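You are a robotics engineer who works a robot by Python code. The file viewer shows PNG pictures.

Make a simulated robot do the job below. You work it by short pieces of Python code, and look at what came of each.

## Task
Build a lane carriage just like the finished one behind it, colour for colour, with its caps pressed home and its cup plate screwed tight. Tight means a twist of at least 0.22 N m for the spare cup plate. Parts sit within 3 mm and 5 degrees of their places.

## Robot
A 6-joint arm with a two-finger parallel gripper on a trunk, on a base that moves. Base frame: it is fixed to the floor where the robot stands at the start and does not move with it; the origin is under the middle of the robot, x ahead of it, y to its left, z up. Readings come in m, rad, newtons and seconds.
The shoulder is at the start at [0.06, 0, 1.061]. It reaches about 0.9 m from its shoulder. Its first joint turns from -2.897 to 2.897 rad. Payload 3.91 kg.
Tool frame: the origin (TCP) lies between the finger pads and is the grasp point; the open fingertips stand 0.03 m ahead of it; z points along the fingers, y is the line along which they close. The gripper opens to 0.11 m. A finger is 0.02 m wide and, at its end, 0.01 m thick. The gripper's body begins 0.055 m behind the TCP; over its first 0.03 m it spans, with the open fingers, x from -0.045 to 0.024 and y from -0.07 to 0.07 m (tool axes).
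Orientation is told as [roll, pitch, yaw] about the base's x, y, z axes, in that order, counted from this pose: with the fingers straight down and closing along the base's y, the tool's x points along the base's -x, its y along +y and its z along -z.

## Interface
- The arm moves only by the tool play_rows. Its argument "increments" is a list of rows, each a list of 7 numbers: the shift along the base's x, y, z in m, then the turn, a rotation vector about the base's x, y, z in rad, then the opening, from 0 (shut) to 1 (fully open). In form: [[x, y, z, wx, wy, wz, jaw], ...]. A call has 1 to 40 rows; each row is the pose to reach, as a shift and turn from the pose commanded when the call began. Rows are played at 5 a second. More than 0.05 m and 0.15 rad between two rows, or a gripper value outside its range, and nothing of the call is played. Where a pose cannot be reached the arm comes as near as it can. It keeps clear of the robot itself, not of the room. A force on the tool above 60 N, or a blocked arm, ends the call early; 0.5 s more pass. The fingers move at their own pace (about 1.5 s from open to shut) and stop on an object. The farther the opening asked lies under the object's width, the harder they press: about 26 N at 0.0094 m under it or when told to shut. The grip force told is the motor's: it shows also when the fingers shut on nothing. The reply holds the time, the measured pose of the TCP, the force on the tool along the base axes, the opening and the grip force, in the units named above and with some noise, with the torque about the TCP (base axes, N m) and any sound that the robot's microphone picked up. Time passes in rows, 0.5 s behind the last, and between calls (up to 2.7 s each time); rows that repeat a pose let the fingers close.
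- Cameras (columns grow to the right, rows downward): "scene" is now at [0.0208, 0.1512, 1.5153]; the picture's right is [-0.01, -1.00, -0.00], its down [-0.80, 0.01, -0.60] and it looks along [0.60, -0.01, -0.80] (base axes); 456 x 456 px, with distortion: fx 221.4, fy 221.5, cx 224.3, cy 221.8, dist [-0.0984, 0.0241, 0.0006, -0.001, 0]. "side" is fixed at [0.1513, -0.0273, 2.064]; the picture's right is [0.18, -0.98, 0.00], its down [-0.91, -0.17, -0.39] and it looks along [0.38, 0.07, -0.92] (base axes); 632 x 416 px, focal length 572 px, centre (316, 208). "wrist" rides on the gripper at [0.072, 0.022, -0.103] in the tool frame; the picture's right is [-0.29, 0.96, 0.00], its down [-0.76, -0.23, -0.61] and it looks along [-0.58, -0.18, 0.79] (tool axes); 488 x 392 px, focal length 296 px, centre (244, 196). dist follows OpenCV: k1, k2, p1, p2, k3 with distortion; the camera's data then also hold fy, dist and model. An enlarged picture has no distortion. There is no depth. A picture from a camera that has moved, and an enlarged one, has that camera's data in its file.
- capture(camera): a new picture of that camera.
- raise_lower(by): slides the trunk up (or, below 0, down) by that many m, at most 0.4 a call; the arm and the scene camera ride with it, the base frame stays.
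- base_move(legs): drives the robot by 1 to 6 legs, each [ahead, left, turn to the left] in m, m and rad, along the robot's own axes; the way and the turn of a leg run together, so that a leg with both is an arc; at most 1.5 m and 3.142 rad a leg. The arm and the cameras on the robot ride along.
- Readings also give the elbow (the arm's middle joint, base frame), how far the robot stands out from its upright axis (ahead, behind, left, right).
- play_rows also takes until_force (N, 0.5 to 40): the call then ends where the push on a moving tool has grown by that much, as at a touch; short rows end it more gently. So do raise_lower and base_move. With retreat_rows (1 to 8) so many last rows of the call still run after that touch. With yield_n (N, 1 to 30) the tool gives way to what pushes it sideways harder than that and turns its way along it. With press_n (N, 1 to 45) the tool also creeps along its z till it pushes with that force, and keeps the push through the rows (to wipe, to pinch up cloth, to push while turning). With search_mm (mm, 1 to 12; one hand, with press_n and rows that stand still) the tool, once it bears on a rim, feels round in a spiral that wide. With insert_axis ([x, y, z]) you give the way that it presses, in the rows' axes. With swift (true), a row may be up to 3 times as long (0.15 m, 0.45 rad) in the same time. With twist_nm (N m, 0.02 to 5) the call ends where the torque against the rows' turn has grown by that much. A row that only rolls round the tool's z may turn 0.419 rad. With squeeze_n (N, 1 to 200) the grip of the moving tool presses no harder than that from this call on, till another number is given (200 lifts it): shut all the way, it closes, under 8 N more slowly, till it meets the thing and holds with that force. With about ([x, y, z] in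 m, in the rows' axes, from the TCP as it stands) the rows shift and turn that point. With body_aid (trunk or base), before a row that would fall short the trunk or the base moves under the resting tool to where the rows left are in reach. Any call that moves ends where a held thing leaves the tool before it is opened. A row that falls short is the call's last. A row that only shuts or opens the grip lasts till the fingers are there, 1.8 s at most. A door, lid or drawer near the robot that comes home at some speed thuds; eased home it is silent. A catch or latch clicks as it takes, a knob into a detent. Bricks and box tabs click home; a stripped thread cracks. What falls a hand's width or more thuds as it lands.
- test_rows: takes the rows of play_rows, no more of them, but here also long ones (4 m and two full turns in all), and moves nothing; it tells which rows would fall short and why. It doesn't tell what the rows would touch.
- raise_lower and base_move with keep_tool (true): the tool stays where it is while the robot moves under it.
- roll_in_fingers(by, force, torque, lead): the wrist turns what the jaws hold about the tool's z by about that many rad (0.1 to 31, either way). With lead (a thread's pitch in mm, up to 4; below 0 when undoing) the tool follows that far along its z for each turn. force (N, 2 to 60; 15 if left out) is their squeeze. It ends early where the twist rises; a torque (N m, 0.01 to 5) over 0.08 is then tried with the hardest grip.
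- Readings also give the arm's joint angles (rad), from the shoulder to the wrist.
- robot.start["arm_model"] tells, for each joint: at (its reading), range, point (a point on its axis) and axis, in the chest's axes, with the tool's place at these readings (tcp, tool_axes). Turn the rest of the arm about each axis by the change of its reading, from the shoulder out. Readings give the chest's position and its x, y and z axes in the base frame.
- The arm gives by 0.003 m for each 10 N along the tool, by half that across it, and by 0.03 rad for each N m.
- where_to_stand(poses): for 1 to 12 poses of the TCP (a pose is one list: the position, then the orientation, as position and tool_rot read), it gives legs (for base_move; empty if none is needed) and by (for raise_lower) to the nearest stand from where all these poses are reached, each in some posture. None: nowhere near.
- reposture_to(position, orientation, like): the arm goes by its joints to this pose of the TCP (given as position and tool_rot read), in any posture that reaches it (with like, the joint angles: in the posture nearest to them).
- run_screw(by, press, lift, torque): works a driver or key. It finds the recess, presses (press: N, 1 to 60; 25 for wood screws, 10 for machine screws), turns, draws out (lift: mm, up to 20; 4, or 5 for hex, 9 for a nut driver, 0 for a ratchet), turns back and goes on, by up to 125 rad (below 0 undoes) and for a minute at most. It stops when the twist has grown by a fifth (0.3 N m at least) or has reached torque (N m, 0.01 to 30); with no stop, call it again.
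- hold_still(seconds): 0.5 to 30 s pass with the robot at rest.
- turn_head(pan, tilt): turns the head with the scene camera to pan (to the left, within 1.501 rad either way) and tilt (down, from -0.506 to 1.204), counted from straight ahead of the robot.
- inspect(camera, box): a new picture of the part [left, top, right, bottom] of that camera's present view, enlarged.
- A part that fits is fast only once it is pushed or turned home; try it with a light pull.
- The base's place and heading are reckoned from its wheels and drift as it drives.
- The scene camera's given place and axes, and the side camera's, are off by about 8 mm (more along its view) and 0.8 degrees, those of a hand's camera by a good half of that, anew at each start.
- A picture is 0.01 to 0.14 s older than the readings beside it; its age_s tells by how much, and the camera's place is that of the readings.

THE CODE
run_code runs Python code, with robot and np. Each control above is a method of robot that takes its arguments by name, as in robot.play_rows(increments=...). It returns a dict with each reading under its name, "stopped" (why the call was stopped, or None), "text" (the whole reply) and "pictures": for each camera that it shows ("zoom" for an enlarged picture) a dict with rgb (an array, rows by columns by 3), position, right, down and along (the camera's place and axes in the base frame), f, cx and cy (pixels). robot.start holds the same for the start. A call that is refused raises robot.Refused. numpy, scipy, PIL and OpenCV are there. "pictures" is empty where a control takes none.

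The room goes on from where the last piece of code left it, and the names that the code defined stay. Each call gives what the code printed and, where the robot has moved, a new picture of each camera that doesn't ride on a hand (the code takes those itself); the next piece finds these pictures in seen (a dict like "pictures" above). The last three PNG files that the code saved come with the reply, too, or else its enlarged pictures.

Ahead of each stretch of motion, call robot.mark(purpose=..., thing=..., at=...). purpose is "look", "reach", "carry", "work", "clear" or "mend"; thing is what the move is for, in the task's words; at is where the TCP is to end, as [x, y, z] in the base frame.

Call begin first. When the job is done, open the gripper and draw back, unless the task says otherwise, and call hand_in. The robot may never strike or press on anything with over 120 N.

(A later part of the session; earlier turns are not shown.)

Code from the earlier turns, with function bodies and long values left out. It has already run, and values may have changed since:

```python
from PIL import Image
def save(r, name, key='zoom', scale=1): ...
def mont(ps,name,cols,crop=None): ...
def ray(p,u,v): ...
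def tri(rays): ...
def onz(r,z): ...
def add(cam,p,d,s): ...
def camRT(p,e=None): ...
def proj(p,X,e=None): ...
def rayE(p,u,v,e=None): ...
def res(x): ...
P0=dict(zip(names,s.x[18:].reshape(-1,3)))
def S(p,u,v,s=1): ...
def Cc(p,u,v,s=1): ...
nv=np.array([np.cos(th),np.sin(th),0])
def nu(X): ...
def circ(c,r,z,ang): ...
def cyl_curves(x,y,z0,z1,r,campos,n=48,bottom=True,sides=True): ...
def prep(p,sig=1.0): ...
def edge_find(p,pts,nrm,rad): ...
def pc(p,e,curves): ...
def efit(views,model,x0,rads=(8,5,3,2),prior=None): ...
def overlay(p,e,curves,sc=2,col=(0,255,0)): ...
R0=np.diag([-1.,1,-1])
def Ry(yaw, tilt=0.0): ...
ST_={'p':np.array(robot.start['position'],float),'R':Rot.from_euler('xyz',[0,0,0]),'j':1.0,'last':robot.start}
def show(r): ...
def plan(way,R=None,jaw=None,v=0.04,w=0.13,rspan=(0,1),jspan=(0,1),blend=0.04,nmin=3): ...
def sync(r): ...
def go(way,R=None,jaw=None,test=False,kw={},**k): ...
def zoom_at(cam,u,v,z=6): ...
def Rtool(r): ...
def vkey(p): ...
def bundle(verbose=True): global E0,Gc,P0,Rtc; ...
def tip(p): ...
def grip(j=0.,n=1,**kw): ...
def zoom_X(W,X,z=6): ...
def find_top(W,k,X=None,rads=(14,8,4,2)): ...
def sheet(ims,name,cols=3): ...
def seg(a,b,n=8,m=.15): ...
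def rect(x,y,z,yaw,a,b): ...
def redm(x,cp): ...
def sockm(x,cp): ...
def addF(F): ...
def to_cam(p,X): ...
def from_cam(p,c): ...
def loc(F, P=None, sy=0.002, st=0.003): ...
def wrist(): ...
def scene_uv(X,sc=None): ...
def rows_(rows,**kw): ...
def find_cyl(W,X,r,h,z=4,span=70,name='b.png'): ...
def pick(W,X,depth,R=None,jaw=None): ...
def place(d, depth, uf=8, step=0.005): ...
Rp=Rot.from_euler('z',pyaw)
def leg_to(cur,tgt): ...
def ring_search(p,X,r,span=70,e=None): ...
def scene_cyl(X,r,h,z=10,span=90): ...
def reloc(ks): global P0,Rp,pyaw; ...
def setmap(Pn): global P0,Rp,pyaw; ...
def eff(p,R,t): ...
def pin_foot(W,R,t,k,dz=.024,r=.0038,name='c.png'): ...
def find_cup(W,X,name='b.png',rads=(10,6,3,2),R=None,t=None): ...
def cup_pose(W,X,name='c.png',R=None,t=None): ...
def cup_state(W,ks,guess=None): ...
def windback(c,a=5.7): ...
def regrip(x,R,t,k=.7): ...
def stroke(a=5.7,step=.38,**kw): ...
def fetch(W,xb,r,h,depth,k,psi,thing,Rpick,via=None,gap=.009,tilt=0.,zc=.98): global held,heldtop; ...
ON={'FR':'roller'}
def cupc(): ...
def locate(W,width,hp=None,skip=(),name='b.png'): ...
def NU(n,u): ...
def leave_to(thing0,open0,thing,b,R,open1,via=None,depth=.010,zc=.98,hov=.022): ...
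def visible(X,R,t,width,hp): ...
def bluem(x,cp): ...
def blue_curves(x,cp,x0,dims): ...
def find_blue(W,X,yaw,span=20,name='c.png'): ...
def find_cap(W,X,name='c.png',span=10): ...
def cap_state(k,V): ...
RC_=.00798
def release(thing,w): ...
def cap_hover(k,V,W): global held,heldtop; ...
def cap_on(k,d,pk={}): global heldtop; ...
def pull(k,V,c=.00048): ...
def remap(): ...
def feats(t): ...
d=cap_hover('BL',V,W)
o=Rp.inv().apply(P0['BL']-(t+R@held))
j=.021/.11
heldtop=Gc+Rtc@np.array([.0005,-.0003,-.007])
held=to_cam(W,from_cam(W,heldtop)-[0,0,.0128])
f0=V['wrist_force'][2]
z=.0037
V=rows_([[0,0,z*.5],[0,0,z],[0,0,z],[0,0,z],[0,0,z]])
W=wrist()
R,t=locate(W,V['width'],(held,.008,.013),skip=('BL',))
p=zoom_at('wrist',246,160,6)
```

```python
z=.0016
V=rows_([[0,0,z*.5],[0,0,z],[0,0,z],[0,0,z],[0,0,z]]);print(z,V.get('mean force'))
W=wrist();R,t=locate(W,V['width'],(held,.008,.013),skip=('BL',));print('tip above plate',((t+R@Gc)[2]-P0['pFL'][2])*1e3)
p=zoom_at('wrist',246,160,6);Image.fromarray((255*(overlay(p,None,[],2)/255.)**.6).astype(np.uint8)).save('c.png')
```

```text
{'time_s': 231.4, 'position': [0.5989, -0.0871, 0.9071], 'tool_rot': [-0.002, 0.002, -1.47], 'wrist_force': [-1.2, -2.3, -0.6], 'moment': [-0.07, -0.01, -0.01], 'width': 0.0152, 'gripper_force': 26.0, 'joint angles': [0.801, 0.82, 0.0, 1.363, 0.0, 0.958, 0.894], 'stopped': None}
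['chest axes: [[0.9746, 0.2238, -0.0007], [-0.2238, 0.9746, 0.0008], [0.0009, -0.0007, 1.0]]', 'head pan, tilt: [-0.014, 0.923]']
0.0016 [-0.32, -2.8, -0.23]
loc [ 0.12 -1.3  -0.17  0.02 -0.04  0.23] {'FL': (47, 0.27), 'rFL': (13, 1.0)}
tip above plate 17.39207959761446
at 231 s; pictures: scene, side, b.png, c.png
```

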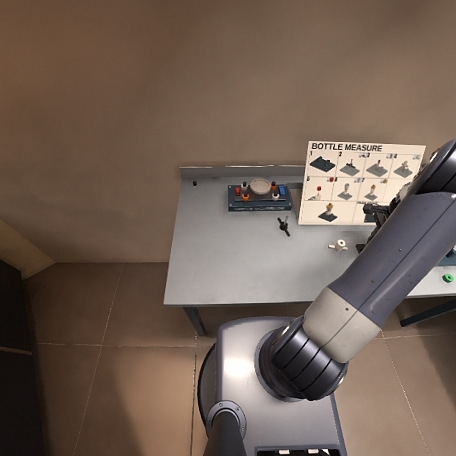

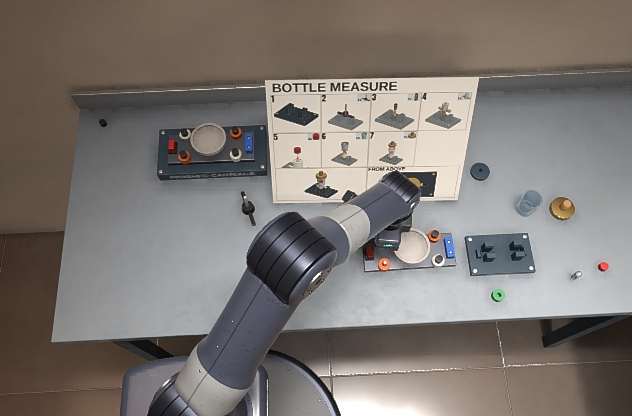

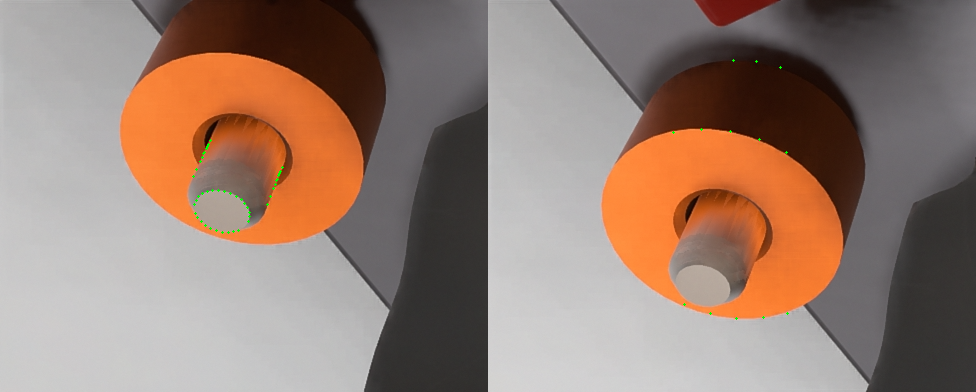

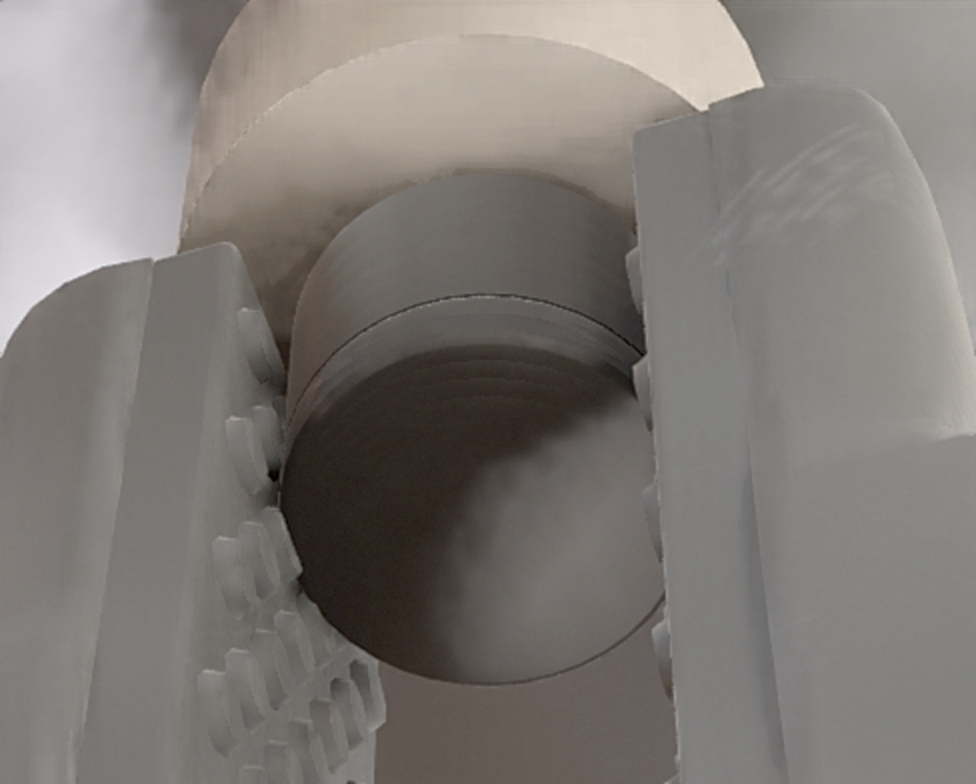

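```python
z=.0018
V=rows_([[0,0,z*.5],[0,0,z],[0,0,z],[0,0,z],[0,0,z]]);print(z,V.get('mean force'))
W=wrist();R,t=locate(W,V['width'],(held,.008,.013),skip=('BL',));print('tip above plate',((t+R@Gc)[2]-P0['pFL'][2])*1e3)
p=zoom_at('wrist',246,160,6);Image.fromarray((255*(overlay(p,None,[],2)/255.)**.6).astype(np.uint8)).save('c.png')
```

```text
{'time_s': 232.5, 'position': [0.599, -0.087, 0.9071], 'tool_rot': [-0.003, 0.0, -1.467], 'wrist_force': [0.0, -3.1, -1.7], 'moment': [-0.05, 0.02, 0.04], 'width': 0.0152, 'gripper_force': 26.1, 'joint angles': [0.801, 0.82, 0.0, 1.363, 0.0, 0.958, 0.894], 'stopped': None}
['chest axes: [[0.9746, 0.2238, -0.0008], [-0.2238, 0.9746, 0.0009], [0.001, -0.0007, 1.0]]', 'head pan, tilt: [-0.014, 0.923]']
0.0018 [-0.37, -2.56, -1.77]
loc [ 0.12 -1.44 -0.17  0.01 -0.03  0.25] {'FL': (49, 0.25), 'rFL': (13, 0.78)}
tip above plate 17.379158713316745
at 233 s; pictures: scene, side, b.png, c.png
```

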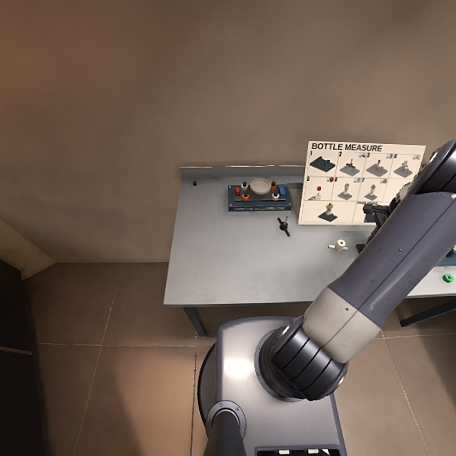

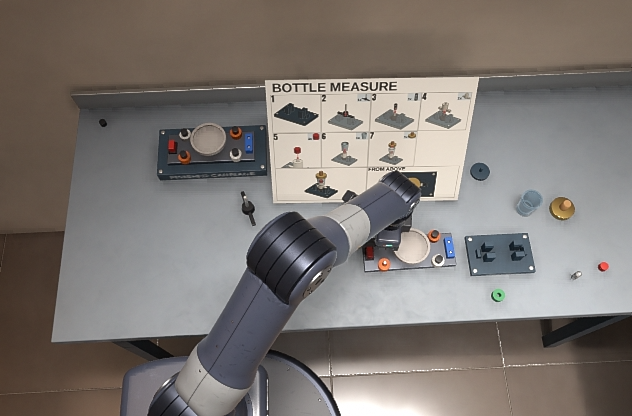

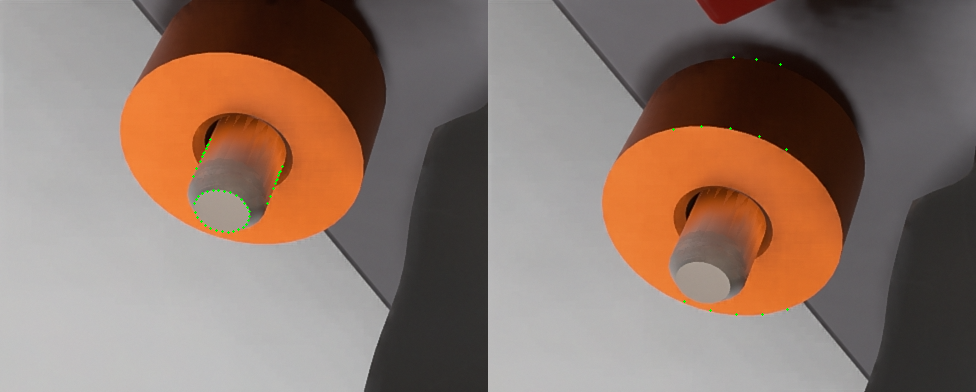

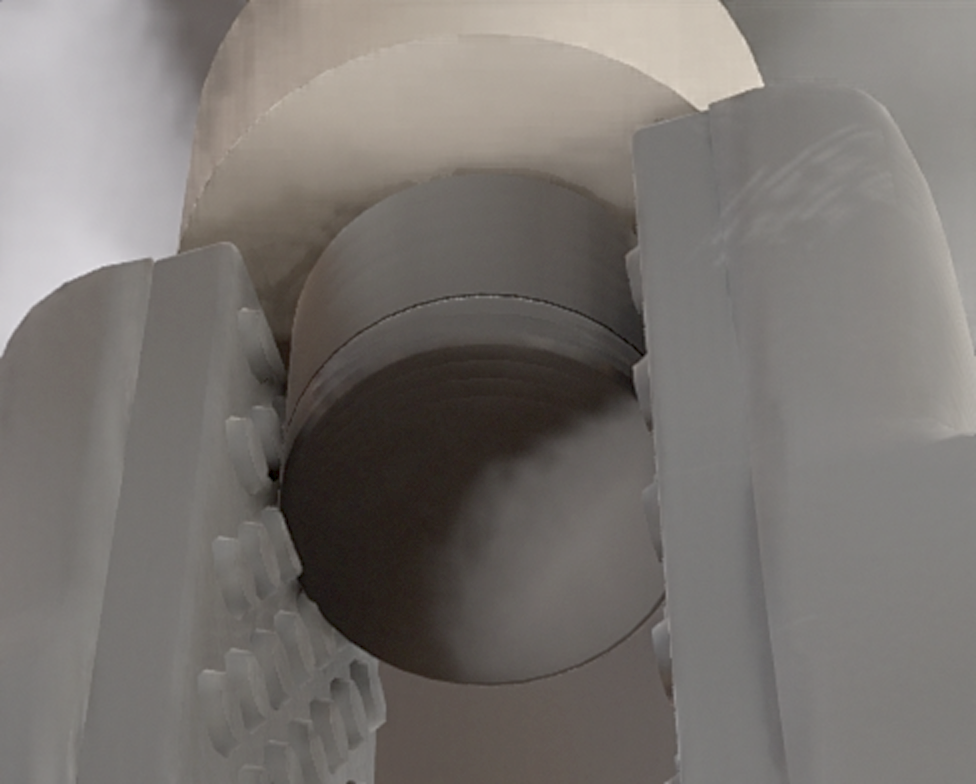

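```python
z=.0013
V=rows_([[0,0,z*.5],[0,0,z],[0,0,z],[0,0,z]]);print(z,V.get('mean force'))
W=wrist();R,t=locate(W,V['width'],(held,.008,.013),skip=('BL',));print('tip above plate',((t+R@Gc)[2]-P0['pFL'][2])*1e3)
p=zoom_at('wrist',246,160,6);Image.fromarray((255*(overlay(p,None,[],2)/255.)**.6).astype(np.uint8)).save('c.png')
sync(V)
# plan for the far cap
sh=np.array(V['chest position'])+.06*nv;dd=P0['c4']-sh;ay=np.arctan2(dd[1],dd[0]);print(np.degrees(ay),np.linalg.norm(dd[:2]))
for tl in (0,8,12,15):
    Rr=Ry(ay,np.radians(tl));out=[]
    for dz in (-.007,.022,.09):
        tg=P0['c4']+[0,0,dz]-Rr.as_matrix()@R0@np.array([0,0,.024])
        out.append(robot.test_rows(increments=[[0,0,.08,0,0,0,.3],list(tg-ST_['p'])+list((Rr*ST_['R'].inv()).as_rotvec())+[.3]])['text'][:150])
    print(tl,out)
```

```text
{'time_s': 233.4, 'position': [0.5978, -0.0856, 0.9118], 'tool_rot': [0.001, -0.001, -1.469], 'wrist_force': [0.6, 0.2, 0.8], 'moment': [-0.02, -0.03, -0.01], 'width': 0.0152, 'gripper_force': 26.2, 'joint angles': [0.801, 0.81, 0.0, 1.363, 0.002, 0.965, 0.892], 'stopped': None}
['chest axes: [[0.9746, 0.2239, -0.0006], [-0.2239, 0.9746, 0.0005], [0.0007, -0.0004, 1.0]]', 'head pan, tilt: [-0.014, 0.923]', 'heard: pop']
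0.0013 [0.65, -0.67, -0.23]
loc [ 0.06 -1.58 -0.45  0.03 -0.05  0.57] {'FL': (48, 0.26), 'rFL': (14, 0.7), 'rBL': (3, 0.18)}
tip above plate 23.1481329649611
35.621337471782404 0.7347689328178263
0 ['would fall short: row 2 (row 2: joint 3 at its end (1 is at the shoulder); short by 0.053 m and 0.157 rad; no clear posture reaches the last pose from', 'would fall short: row 2 (row 2: joint 3 at its end (1 is at the shoulder); short by 0.055 m and 0.157 rad; no clear posture reaches the last pose from', 'would fall short: row 2 (row 2: joint 3 at its end (1 is at the shoulder); short by 0.067 m and 0.192 rad; no clear posture reaches the last pose from']
8 ['would fall short: row 2 (row 2: joint 3 at its end (1 is at the shoulder); short by 0.012 m and 0.035 rad; no clear posture reaches the last pose from', 'would fall short: row 2 (row 2: joint 3 at its end (1 is at the shoulder); short by 0.013 m and 0.035 rad; no clear posture reaches the last pose from', 'would fall short: row 2 (row 2: joint 3 at its end (1 is at the shoulder); short by 0.026 m and 0.07 rad; no clear posture reaches the last pose from ']
12 ['every row is in reach', 'every row is in reach', 'every row is in reach']
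15 ['every row is in reach', 'every row is in reach', 'every row is in reach']
at 233 s; pictures: scene, side, b.png, c.png
```

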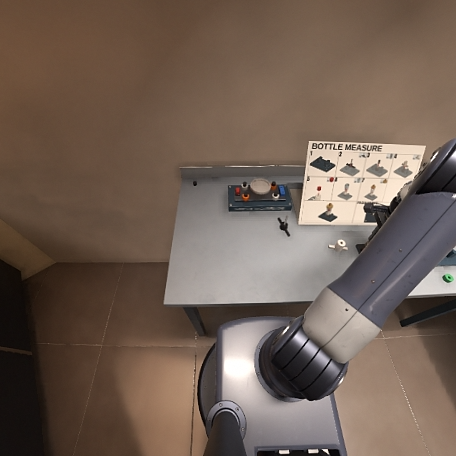

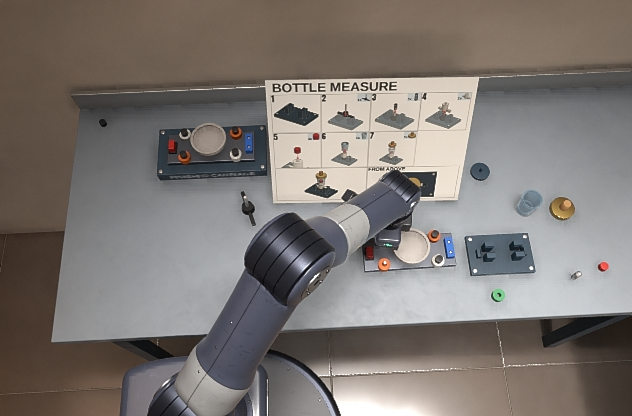

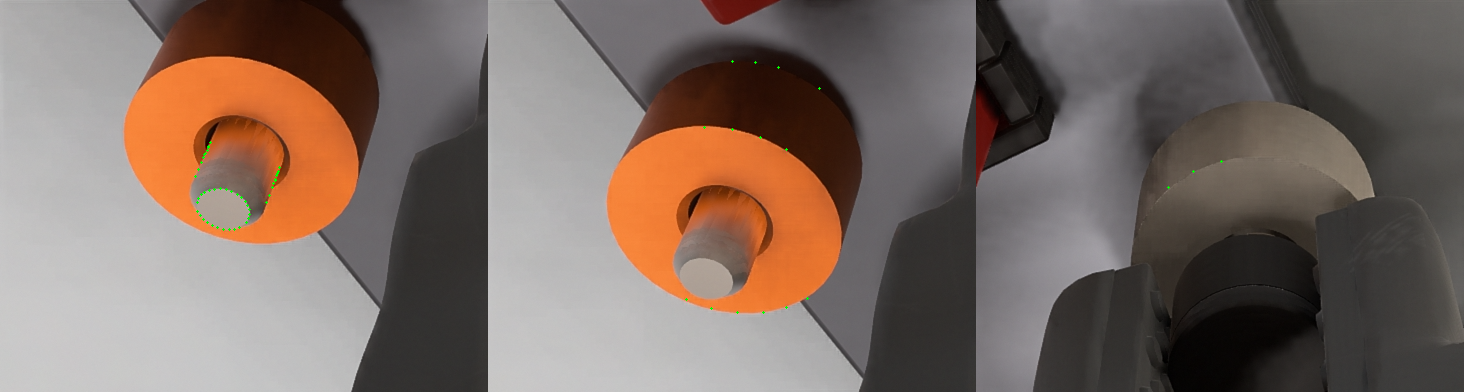

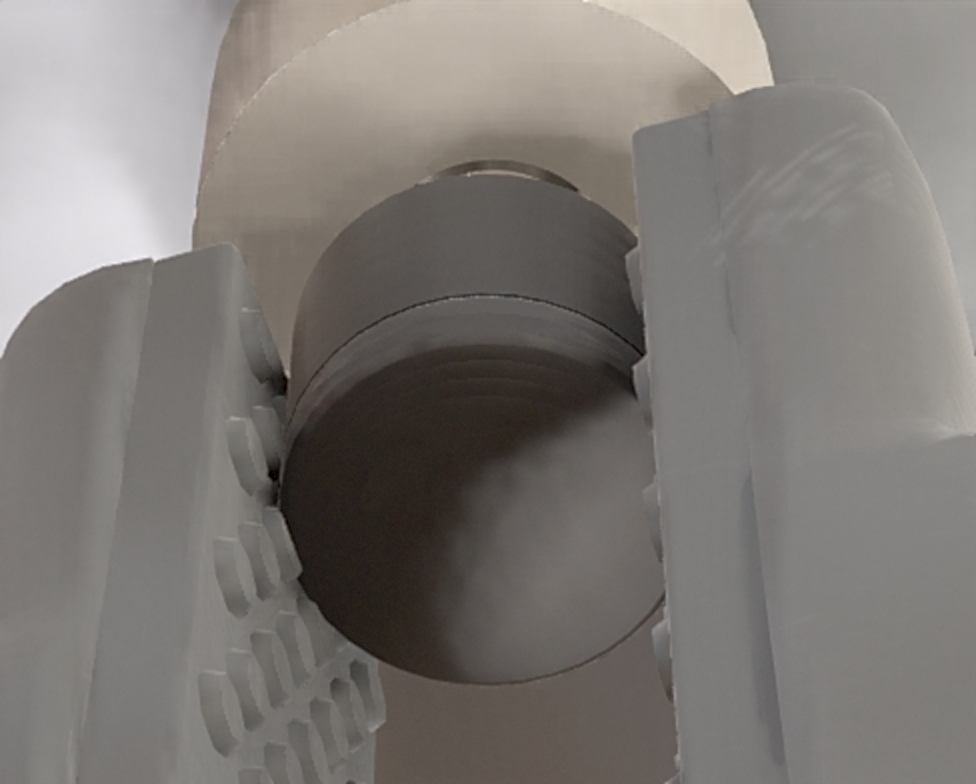

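```python
robot.mark(purpose='mend',thing='black cap',at=(ST_['p']+[0,0,.010]).tolist())
V=rows_([[0,0,.003],[0,0,.007],[0,0,.010]])
W=save(robot.capture(camera='wrist'),'a.png','wrist',2)
heldtop=Gc+Rtc@np.array([.0005,-.0003,-.0098]);held=to_cam(W,from_cam(W,heldtop)-[0,0,.0128])
d=cap_hover('BL',V,W)
```

```text
{'time_s': 234.4, 'position': [0.5981, -0.0859, 0.9216], 'tool_rot': [0.001, 0.001, -1.469], 'wrist_force': [-0.2, 0.2, -0.1], 'moment': [0.0, -0.04, -0.03], 'width': 0.0152, 'gripper_force': 25.2, 'joint angles': [0.801, 0.796, 0.0, 1.356, 0.002, 0.99, 0.892], 'stopped': None}
['head pan, tilt: [-0.014, 0.923]']
a.png (976, 784) {'position': array([ 0.6128, -0.0126,  1.025 ]), 'right': array([ 0.9811, -0.1935, -0.0007]), 'down': array([-0.1534, -0.7799,  0.6068]), 'along': array([-0.118 , -0.5952, -0.7949]), 'f': 296.3, 'cx': 244.0, 'cy': 196.0, 'age_s': 0.098}
[ 0.5 -0.3 -9.8]
cap in tool [  0.663   -0.3549 -10.6244] err 0.3
loc [ 0.72 -2.4  -0.54  0.03 -0.05  1.33] {'FL': (47, 0.27), 'rFL': (12, 0.88), 'rBL': (10, 0.22)}
[-0.0698  0.4075 -4.7794]
[-0.0416  0.2382 -5.6039]
at 234 s; pictures: scene, side, a.png, c.png, b.png
```

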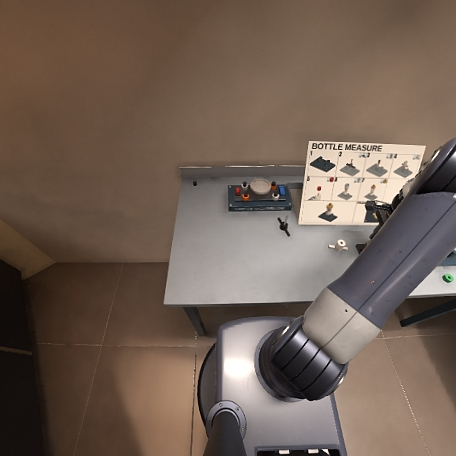

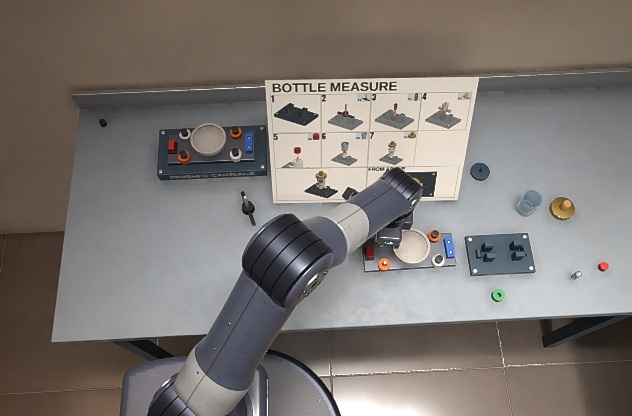

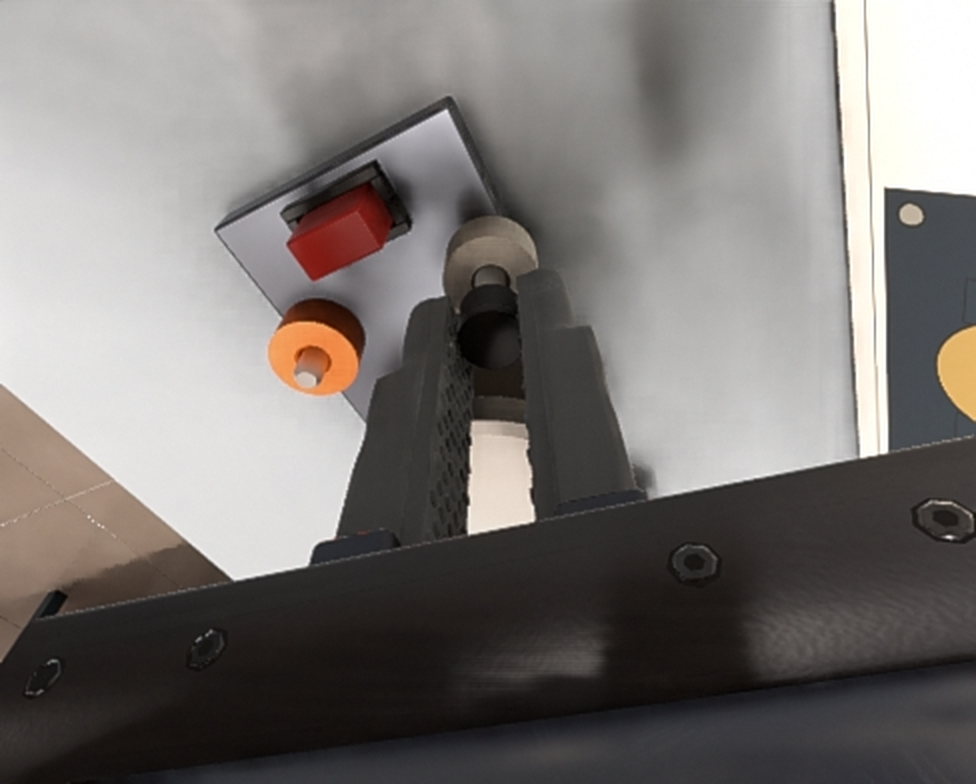

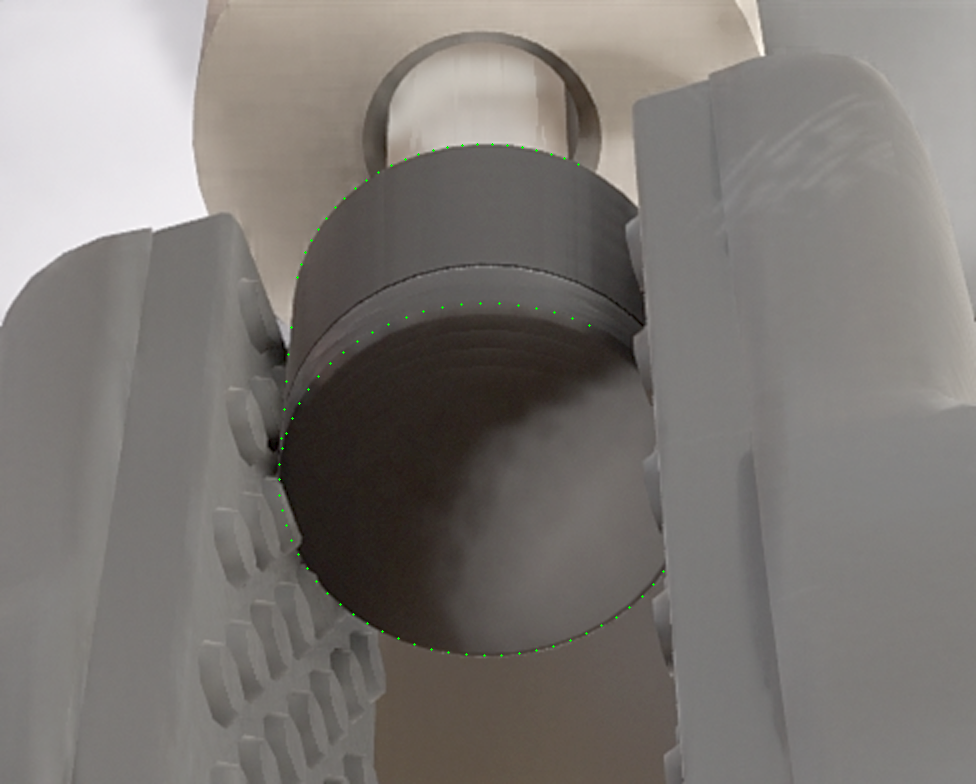

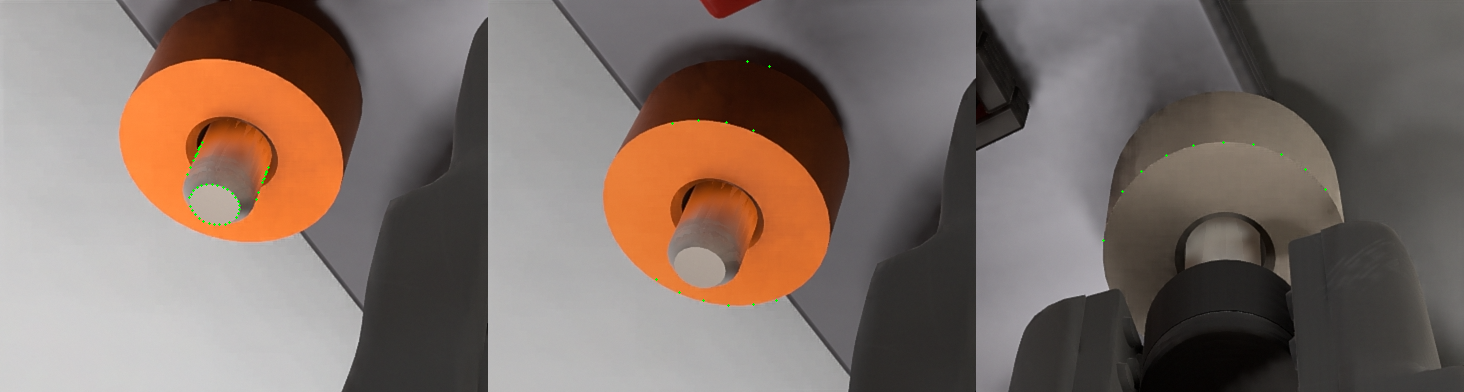

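```python
robot.mark(purpose='mend',thing='black cap',at=(ST_['p']+d-[0,0,.010]).tolist())
V=place(d,.0085,uf=6,step=.0025)
def tipz(k,V):
    W=wrist();R,t=locate(W,V['width'],(held,.008,.013),skip=(k,));print('tip above plate',round(((t+R@Gc)[2]-P0['pFL'][2])*1e3,2),'mean',V.get('mean force'))
    p=zoom_at('wrist',246,160,6);return (255*(overlay(p,None,[],1)/255.)**.6).astype(np.uint8)
I=[tipz('BL',V)]
robot.mark(purpose='work',thing='black cap',at=(np.array(V['position'])-[0,0,.002]).tolist())
V=rows_([[0,0,0]]*6,press_n=24);I.append(tipz('BL',V))
z=V['wrist_force'][2]*.00042
V=rows_([[0,0,z*.4],[0,0,z*.8],[0,0,z]]);I.append(tipz('BL',V))
sheet(I,'c.png')
```

```text
{'time_s': 236.1, 'position': [0.5983, -0.0865, 0.9087], 'tool_rot': [0.0, 0.001, -1.469], 'wrist_force': [-1.2, -0.5, 0.1], 'moment': [0.01, 0.04, -0.02], 'width': 0.0152, 'gripper_force': 25.8, 'joint angles': [0.801, 0.822, 0.0, 1.36, 0.002, 0.96, 0.894], 'stopped': None}
['head pan, tilt: [-0.014, 0.923]']
loc [-0.56 -1.89  0.15 -0.01 -0.02  0.19] {'FL': (49, 0.23), 'rFL': (11, 1.21)}
tip above plate 17.25 mean None
{'time_s': 237.5, 'position': [0.5978, -0.0856, 0.9061], 'tool_rot': [0.002, -0.002, -1.468], 'wrist_force': [-3.2, 0.3, 23.9], 'moment': [0.05, 0.15, -0.02], 'width': 0.0152, 'gripper_force': 26.2, 'joint angles': [0.801, 0.827, 0.0, 1.361, 0.0, 0.951, 0.894], 'stopped': None}
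['chest axes: [[0.9746, 0.2238, 0.0006], [-0.2238, 0.9746, -0.0004], [-0.0007, 0.0003, 1.0]]', 'head pan, tilt: [-0.014, 0.923]', 'heard: snap']
loc [-1.22 -1.06 -0.08  0.01 -0.02 -0.08] {'FL': (48, 0.27), 'rFL': (13, 0.98)}
tip above plate 15.86 mean [-2.99, 0.19, 17.71]
{'time_s': 238.3, 'position': [0.5979, -0.0856, 0.9061], 'tool_rot': [0.001, 0.0, -1.471], 'wrist_force': [-1.4, -1.3, 0.3], 'moment': [-0.05, 0.01, -0.01], 'width': 0.0152, 'gripper_force': 26.2, 'joint angles': [0.801, 0.824, 0.0, 1.365, -0.002, 0.953, 0.894], 'stopped': None}
['head pan, tilt: [-0.014, 0.923]']
loc [-0.15 -1.12 -0.34  0.02 -0.04  0.15] {'FL': (49, 0.19), 'rFL': (11, 0.89)}
tip above plate 15.75 mean None
at 238 s; pictures: scene, side, b.png, c.png
```

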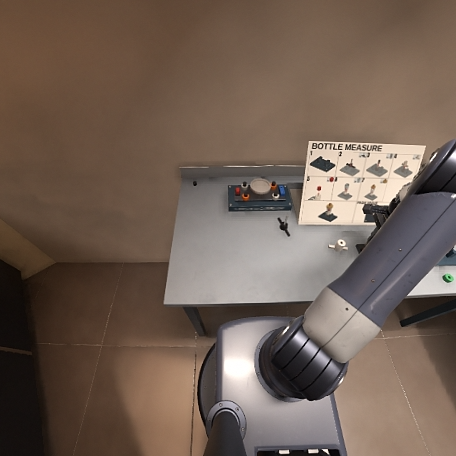

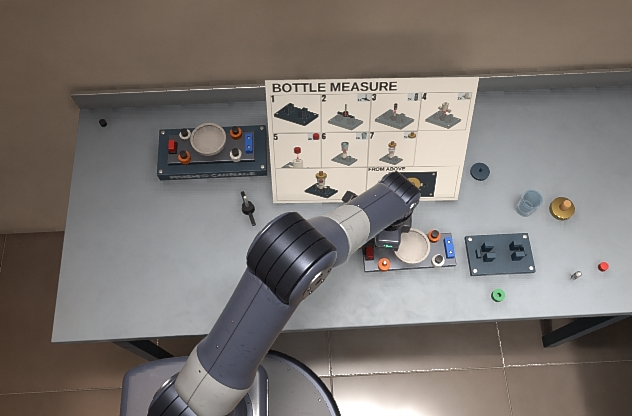

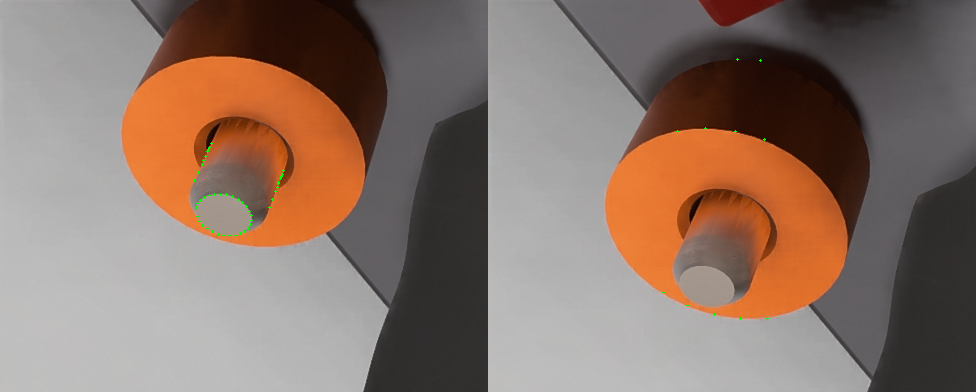

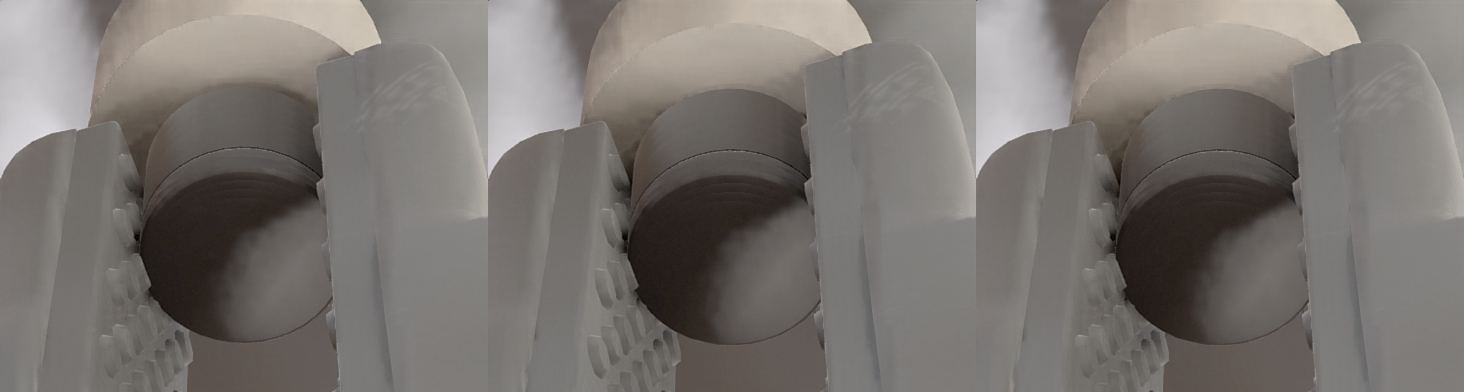

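```python
def slip_pull(sq=3):
    return rows_([[0,0,0]]*3+[[0,0,z] for z in (.002,.004,.006,.007,.007,.007)],squeeze_n=sq)
V=slip_pull();I=[I[-1],tipz('BL',V)];sheet(I,'c.png',2)
```

```text
{'time_s': 240.2, 'position': [0.5976, -0.0858, 0.9116], 'tool_rot': [0.005, 0.002, -1.468], 'wrist_force': [-1.8, 0.2, -3.6], 'moment': [-0.01, 0.02, 0.0], 'width': 0.0159, 'gripper_force': 4.2, 'joint angles': [0.803, 0.81, 0.0, 1.367, 0.005, 0.96, 0.888], 'stopped': None}
['chest axes: [[0.9746, 0.2239, -0.0006], [-0.2239, 0.9746, 0.0005], [0.0007, -0.0003, 1.0]]', 'head pan, tilt: [-0.014, 0.923]']
loc [ 0.56 -2.01 -0.1   0.01 -0.03  0.43] {'FL': (48, 0.24), 'rFL': (12, 0.79)}
tip above plate 21.9 mean [-1.83, 0.27, -3.13]
at 240 s; pictures: scene, side, b.png, c.png
```

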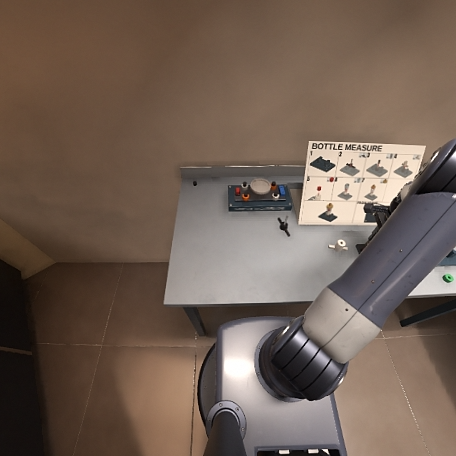

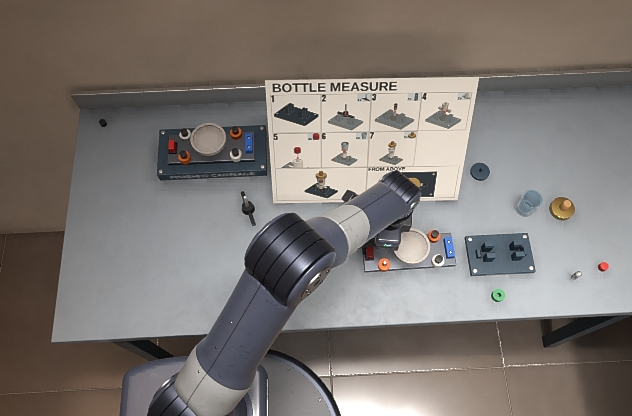

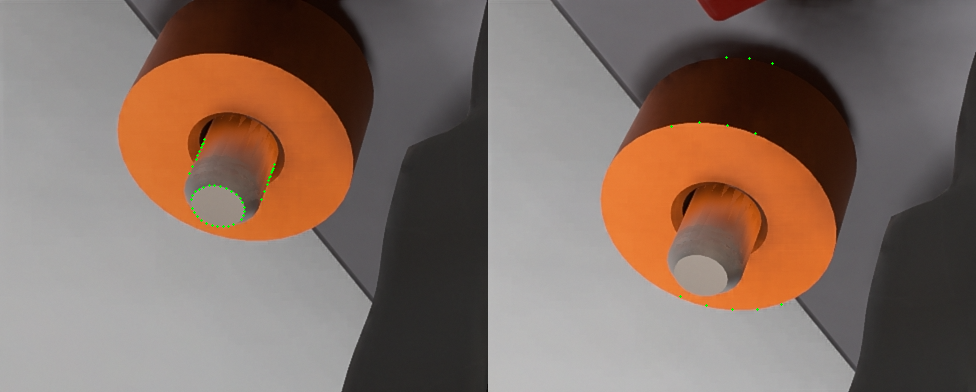

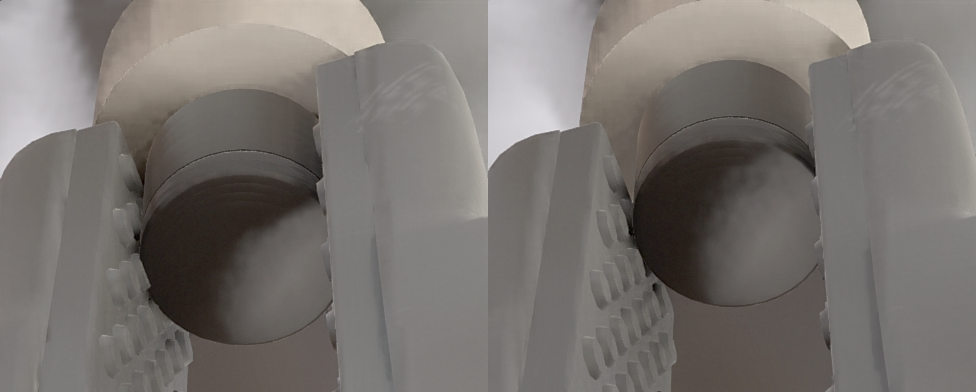

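```python
ON['BL']='cap';sync(V)
p=ST_['p'];robot.mark(purpose='clear',thing='black cap',at=[p[0],p[1],.99]);r=grip(.025/.11);sync(r)
ST_['R']=Ry(r['tool_rot'][2])
TL=np.radians(14);Rr=Ry(ay,TL);b=P0['c4']+[0,0,.0005]
tg=b+[0,0,.022]-Rr.as_matrix()@R0@np.array([0,0,.024])+[0,.001,0]
robot.mark(purpose='reach',thing='black cap',at=(tg-[0,0,.0285]).tolist())
p=ST_['p'];v1=NU(.60,.10);v2=tg-.02*nv
way=[[p[0],p[1],1.0],[v1[0],v1[1],1.0],[v2[0],v2[1],.995],tg]
go(way,Rr,.032/.11,blend=.06,rspan=(.1,.8),jspan=(.15,.7),v=.048,test=True)
V=go(way,Rr,.032/.11,blend=.06,rspan=(.1,.8),jspan=(.15,.7),v=.048,kw=dict(squeeze_n=200))
W=save(robot.capture(camera='wrist'),'a.png','wrist',2)
xb=find_cyl(W,b,RC_,.0128,z=5)
Image.fromarray(remap()).save('c.png')
```

```text
{'time_s': 240.8, 'position': [0.5991, -0.086, 0.9136], 'tool_rot': [0.005, 0.002, -1.468], 'wrist_force': [-0.3, -0.3, -0.5], 'moment': [-0.02, -0.02, 0.01], 'width': 0.0248, 'gripper_force': 0.1, 'joint angles': [0.803, 0.81, 0.0, 1.365, 0.005, 0.963, 0.888], 'stopped': None}
26 every row is in reach
{'time_s': 247.1, 'position': [0.7688, 0.6122, 0.9129], 'tool_rot': [0.003, -0.244, 0.622], 'wrist_force': [0.3, 0.2, -0.4], 'moment': [-0.01, 0.0, -0.02], 'width': 0.0309, 'gripper_force': 0.0, 'joint angles': [-0.393, 1.339, 0.0, 0.325, 0.005, 1.234, -0.003], 'stopped': None}
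a.png (976, 784) {'position': array([0.6812, 0.5741, 0.995 ]), 'right': array([-0.3272,  0.9422,  0.0713]), 'down': array([0.6173, 0.156 , 0.7711]), 'along': array([ 0.7154,  0.2964, -0.6327]), 'f': 296.3, 'cx': 244.0, 'cy': 196.0, 'age_s': 0.099}
cyl [0.7764 0.6139 0.8663] d [ 2.14   -1.6557 -0.3443] err 0.24 rel tip [  1.4396  -0.0688 -22.4366]
carriage moved [ 0.1493  0.2336 -1.2302] 0.24783556702195875
at 247 s; pictures: scene, side, a.png, b.png, c.png
```

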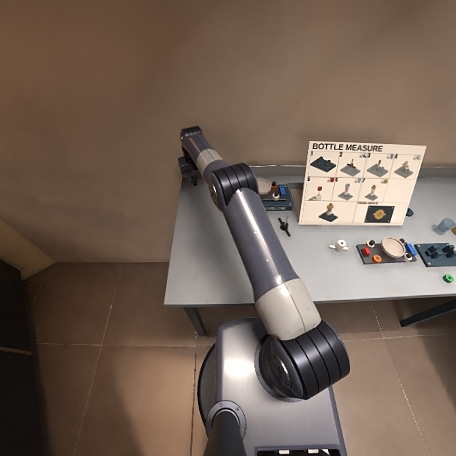

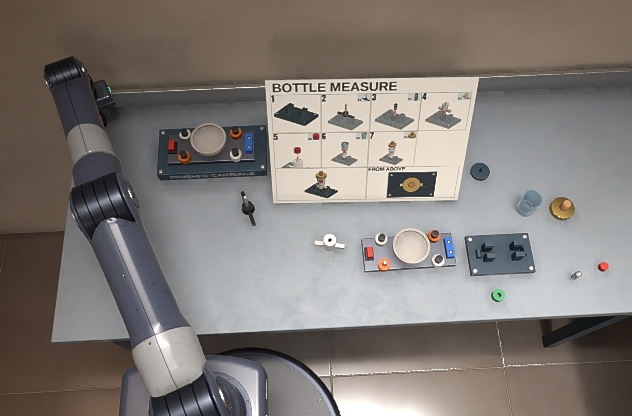

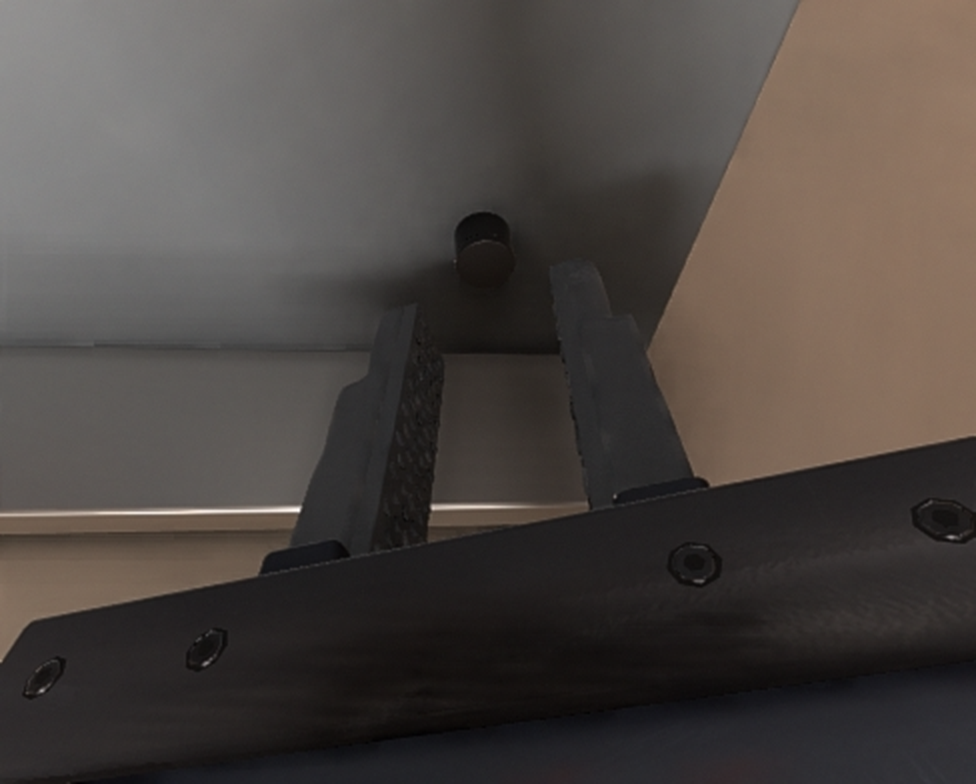

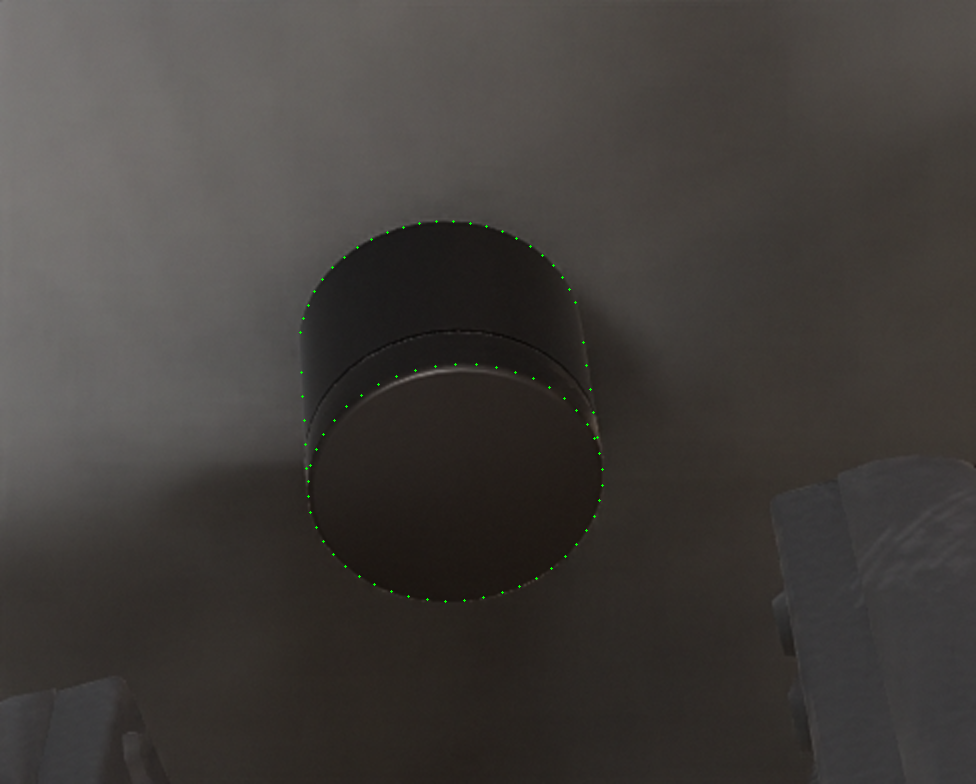

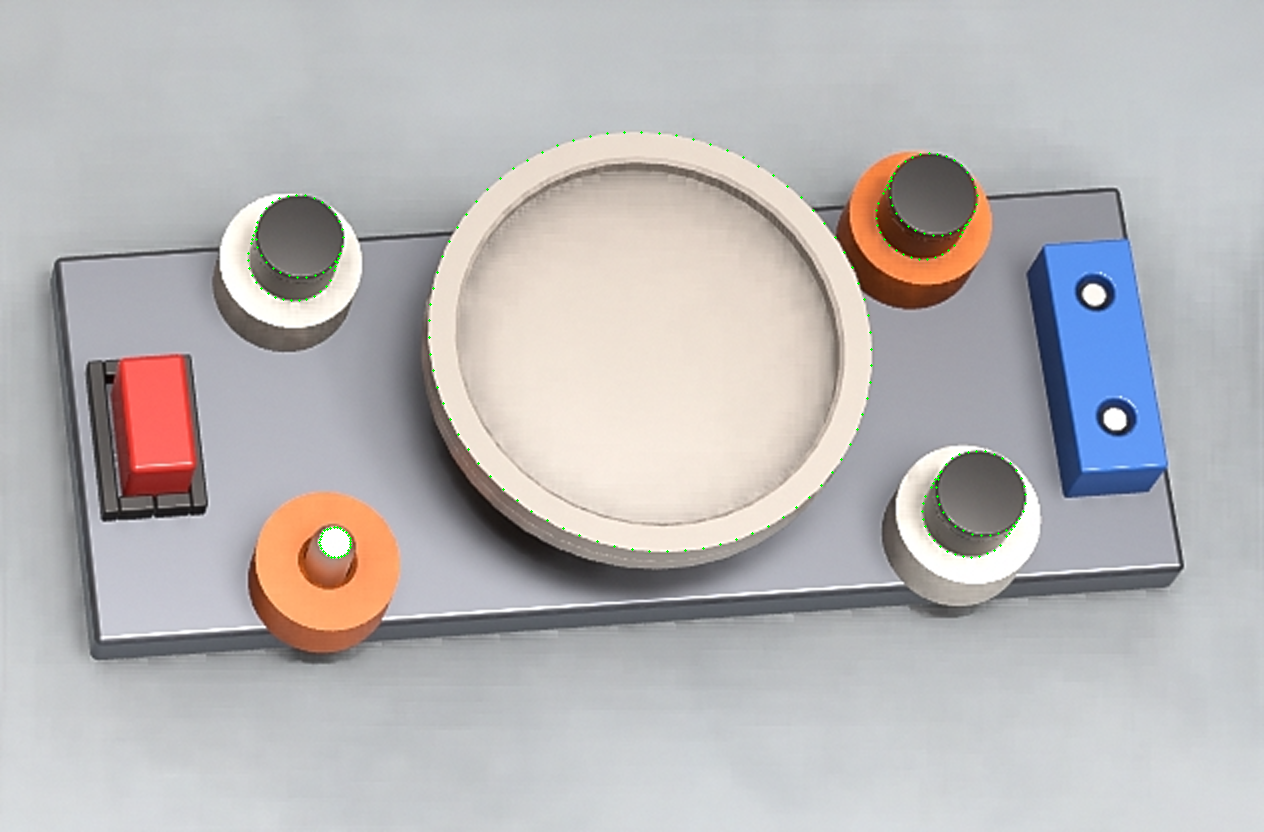

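```python
OFF=np.array([0,.0012,.024])
V,W=fetch(W,xb,RC_,.0128,.0068,'FL',-82,'black cap',None,gap=.007,via=NU(.59,.11),tilt=TL,zc=1.0)
d=cap_hover('FL',V,W)
```

```text
{'time_s': 248.9, 'position': [0.7713, 0.6138, 0.8819], 'tool_rot': [0.003, -0.242, 0.622], 'wrist_force': [-0.2, -1.0, 0.4], 'moment': [-0.02, 0.02, -0.02], 'width': 0.015, 'gripper_force': 25.7, 'joint angles': [-0.393, 1.388, 0.0, 0.316, 0.005, 1.194, -0.005], 'stopped': None}
cyl [0.776  0.6122 0.867 ] d [-0.5768 -0.905   1.3795] err 0.27 rel tip [-0.5768 -0.905   8.1795]
{'time_s': 254.3, 'position': [0.5443, -0.0968, 0.9234], 'tool_rot': [0.004, -0.246, -1.167], 'wrist_force': [-0.1, 1.6, -0.7], 'moment': [0.01, -0.02, 0.0], 'width': 0.015, 'gripper_force': 26.3, 'joint angles': [0.833, 0.641, 0.0, 1.672, -0.216, 0.63, 0.723], 'stopped': None}
a.png (976, 784) {'position': array([ 0.5258, -0.0036,  1.0049]), 'right': array([0.9901, 0.1182, 0.0755]), 'down': array([ 0.0167, -0.6341,  0.7731]), 'along': array([ 0.1392, -0.7642, -0.6298]), 'f': 296.3, 'cx': 244.0, 'cy': 196.0, 'age_s': 0.075}
[-0.998  -0.3717 -8.1806]
cap in tool [-0.5501 -0.1774 -9.0423] err 0.38
loc [-0.4  -1.6   0.12  0.24  0.03  0.51] {'cup': (70, 0.25), 'FL': (30, 0.24), 'FR': (7, 0.75), 'BL': (36, 0.76), 'rFL': (6, 0.3), 'rBL': (16, 0.96)}
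[-0.3278  3.3624 -4.7125]
[-0.3921  2.6495 -5.4399]
at 254 s; pictures: scene, side, a.png, c.png, b.png
```

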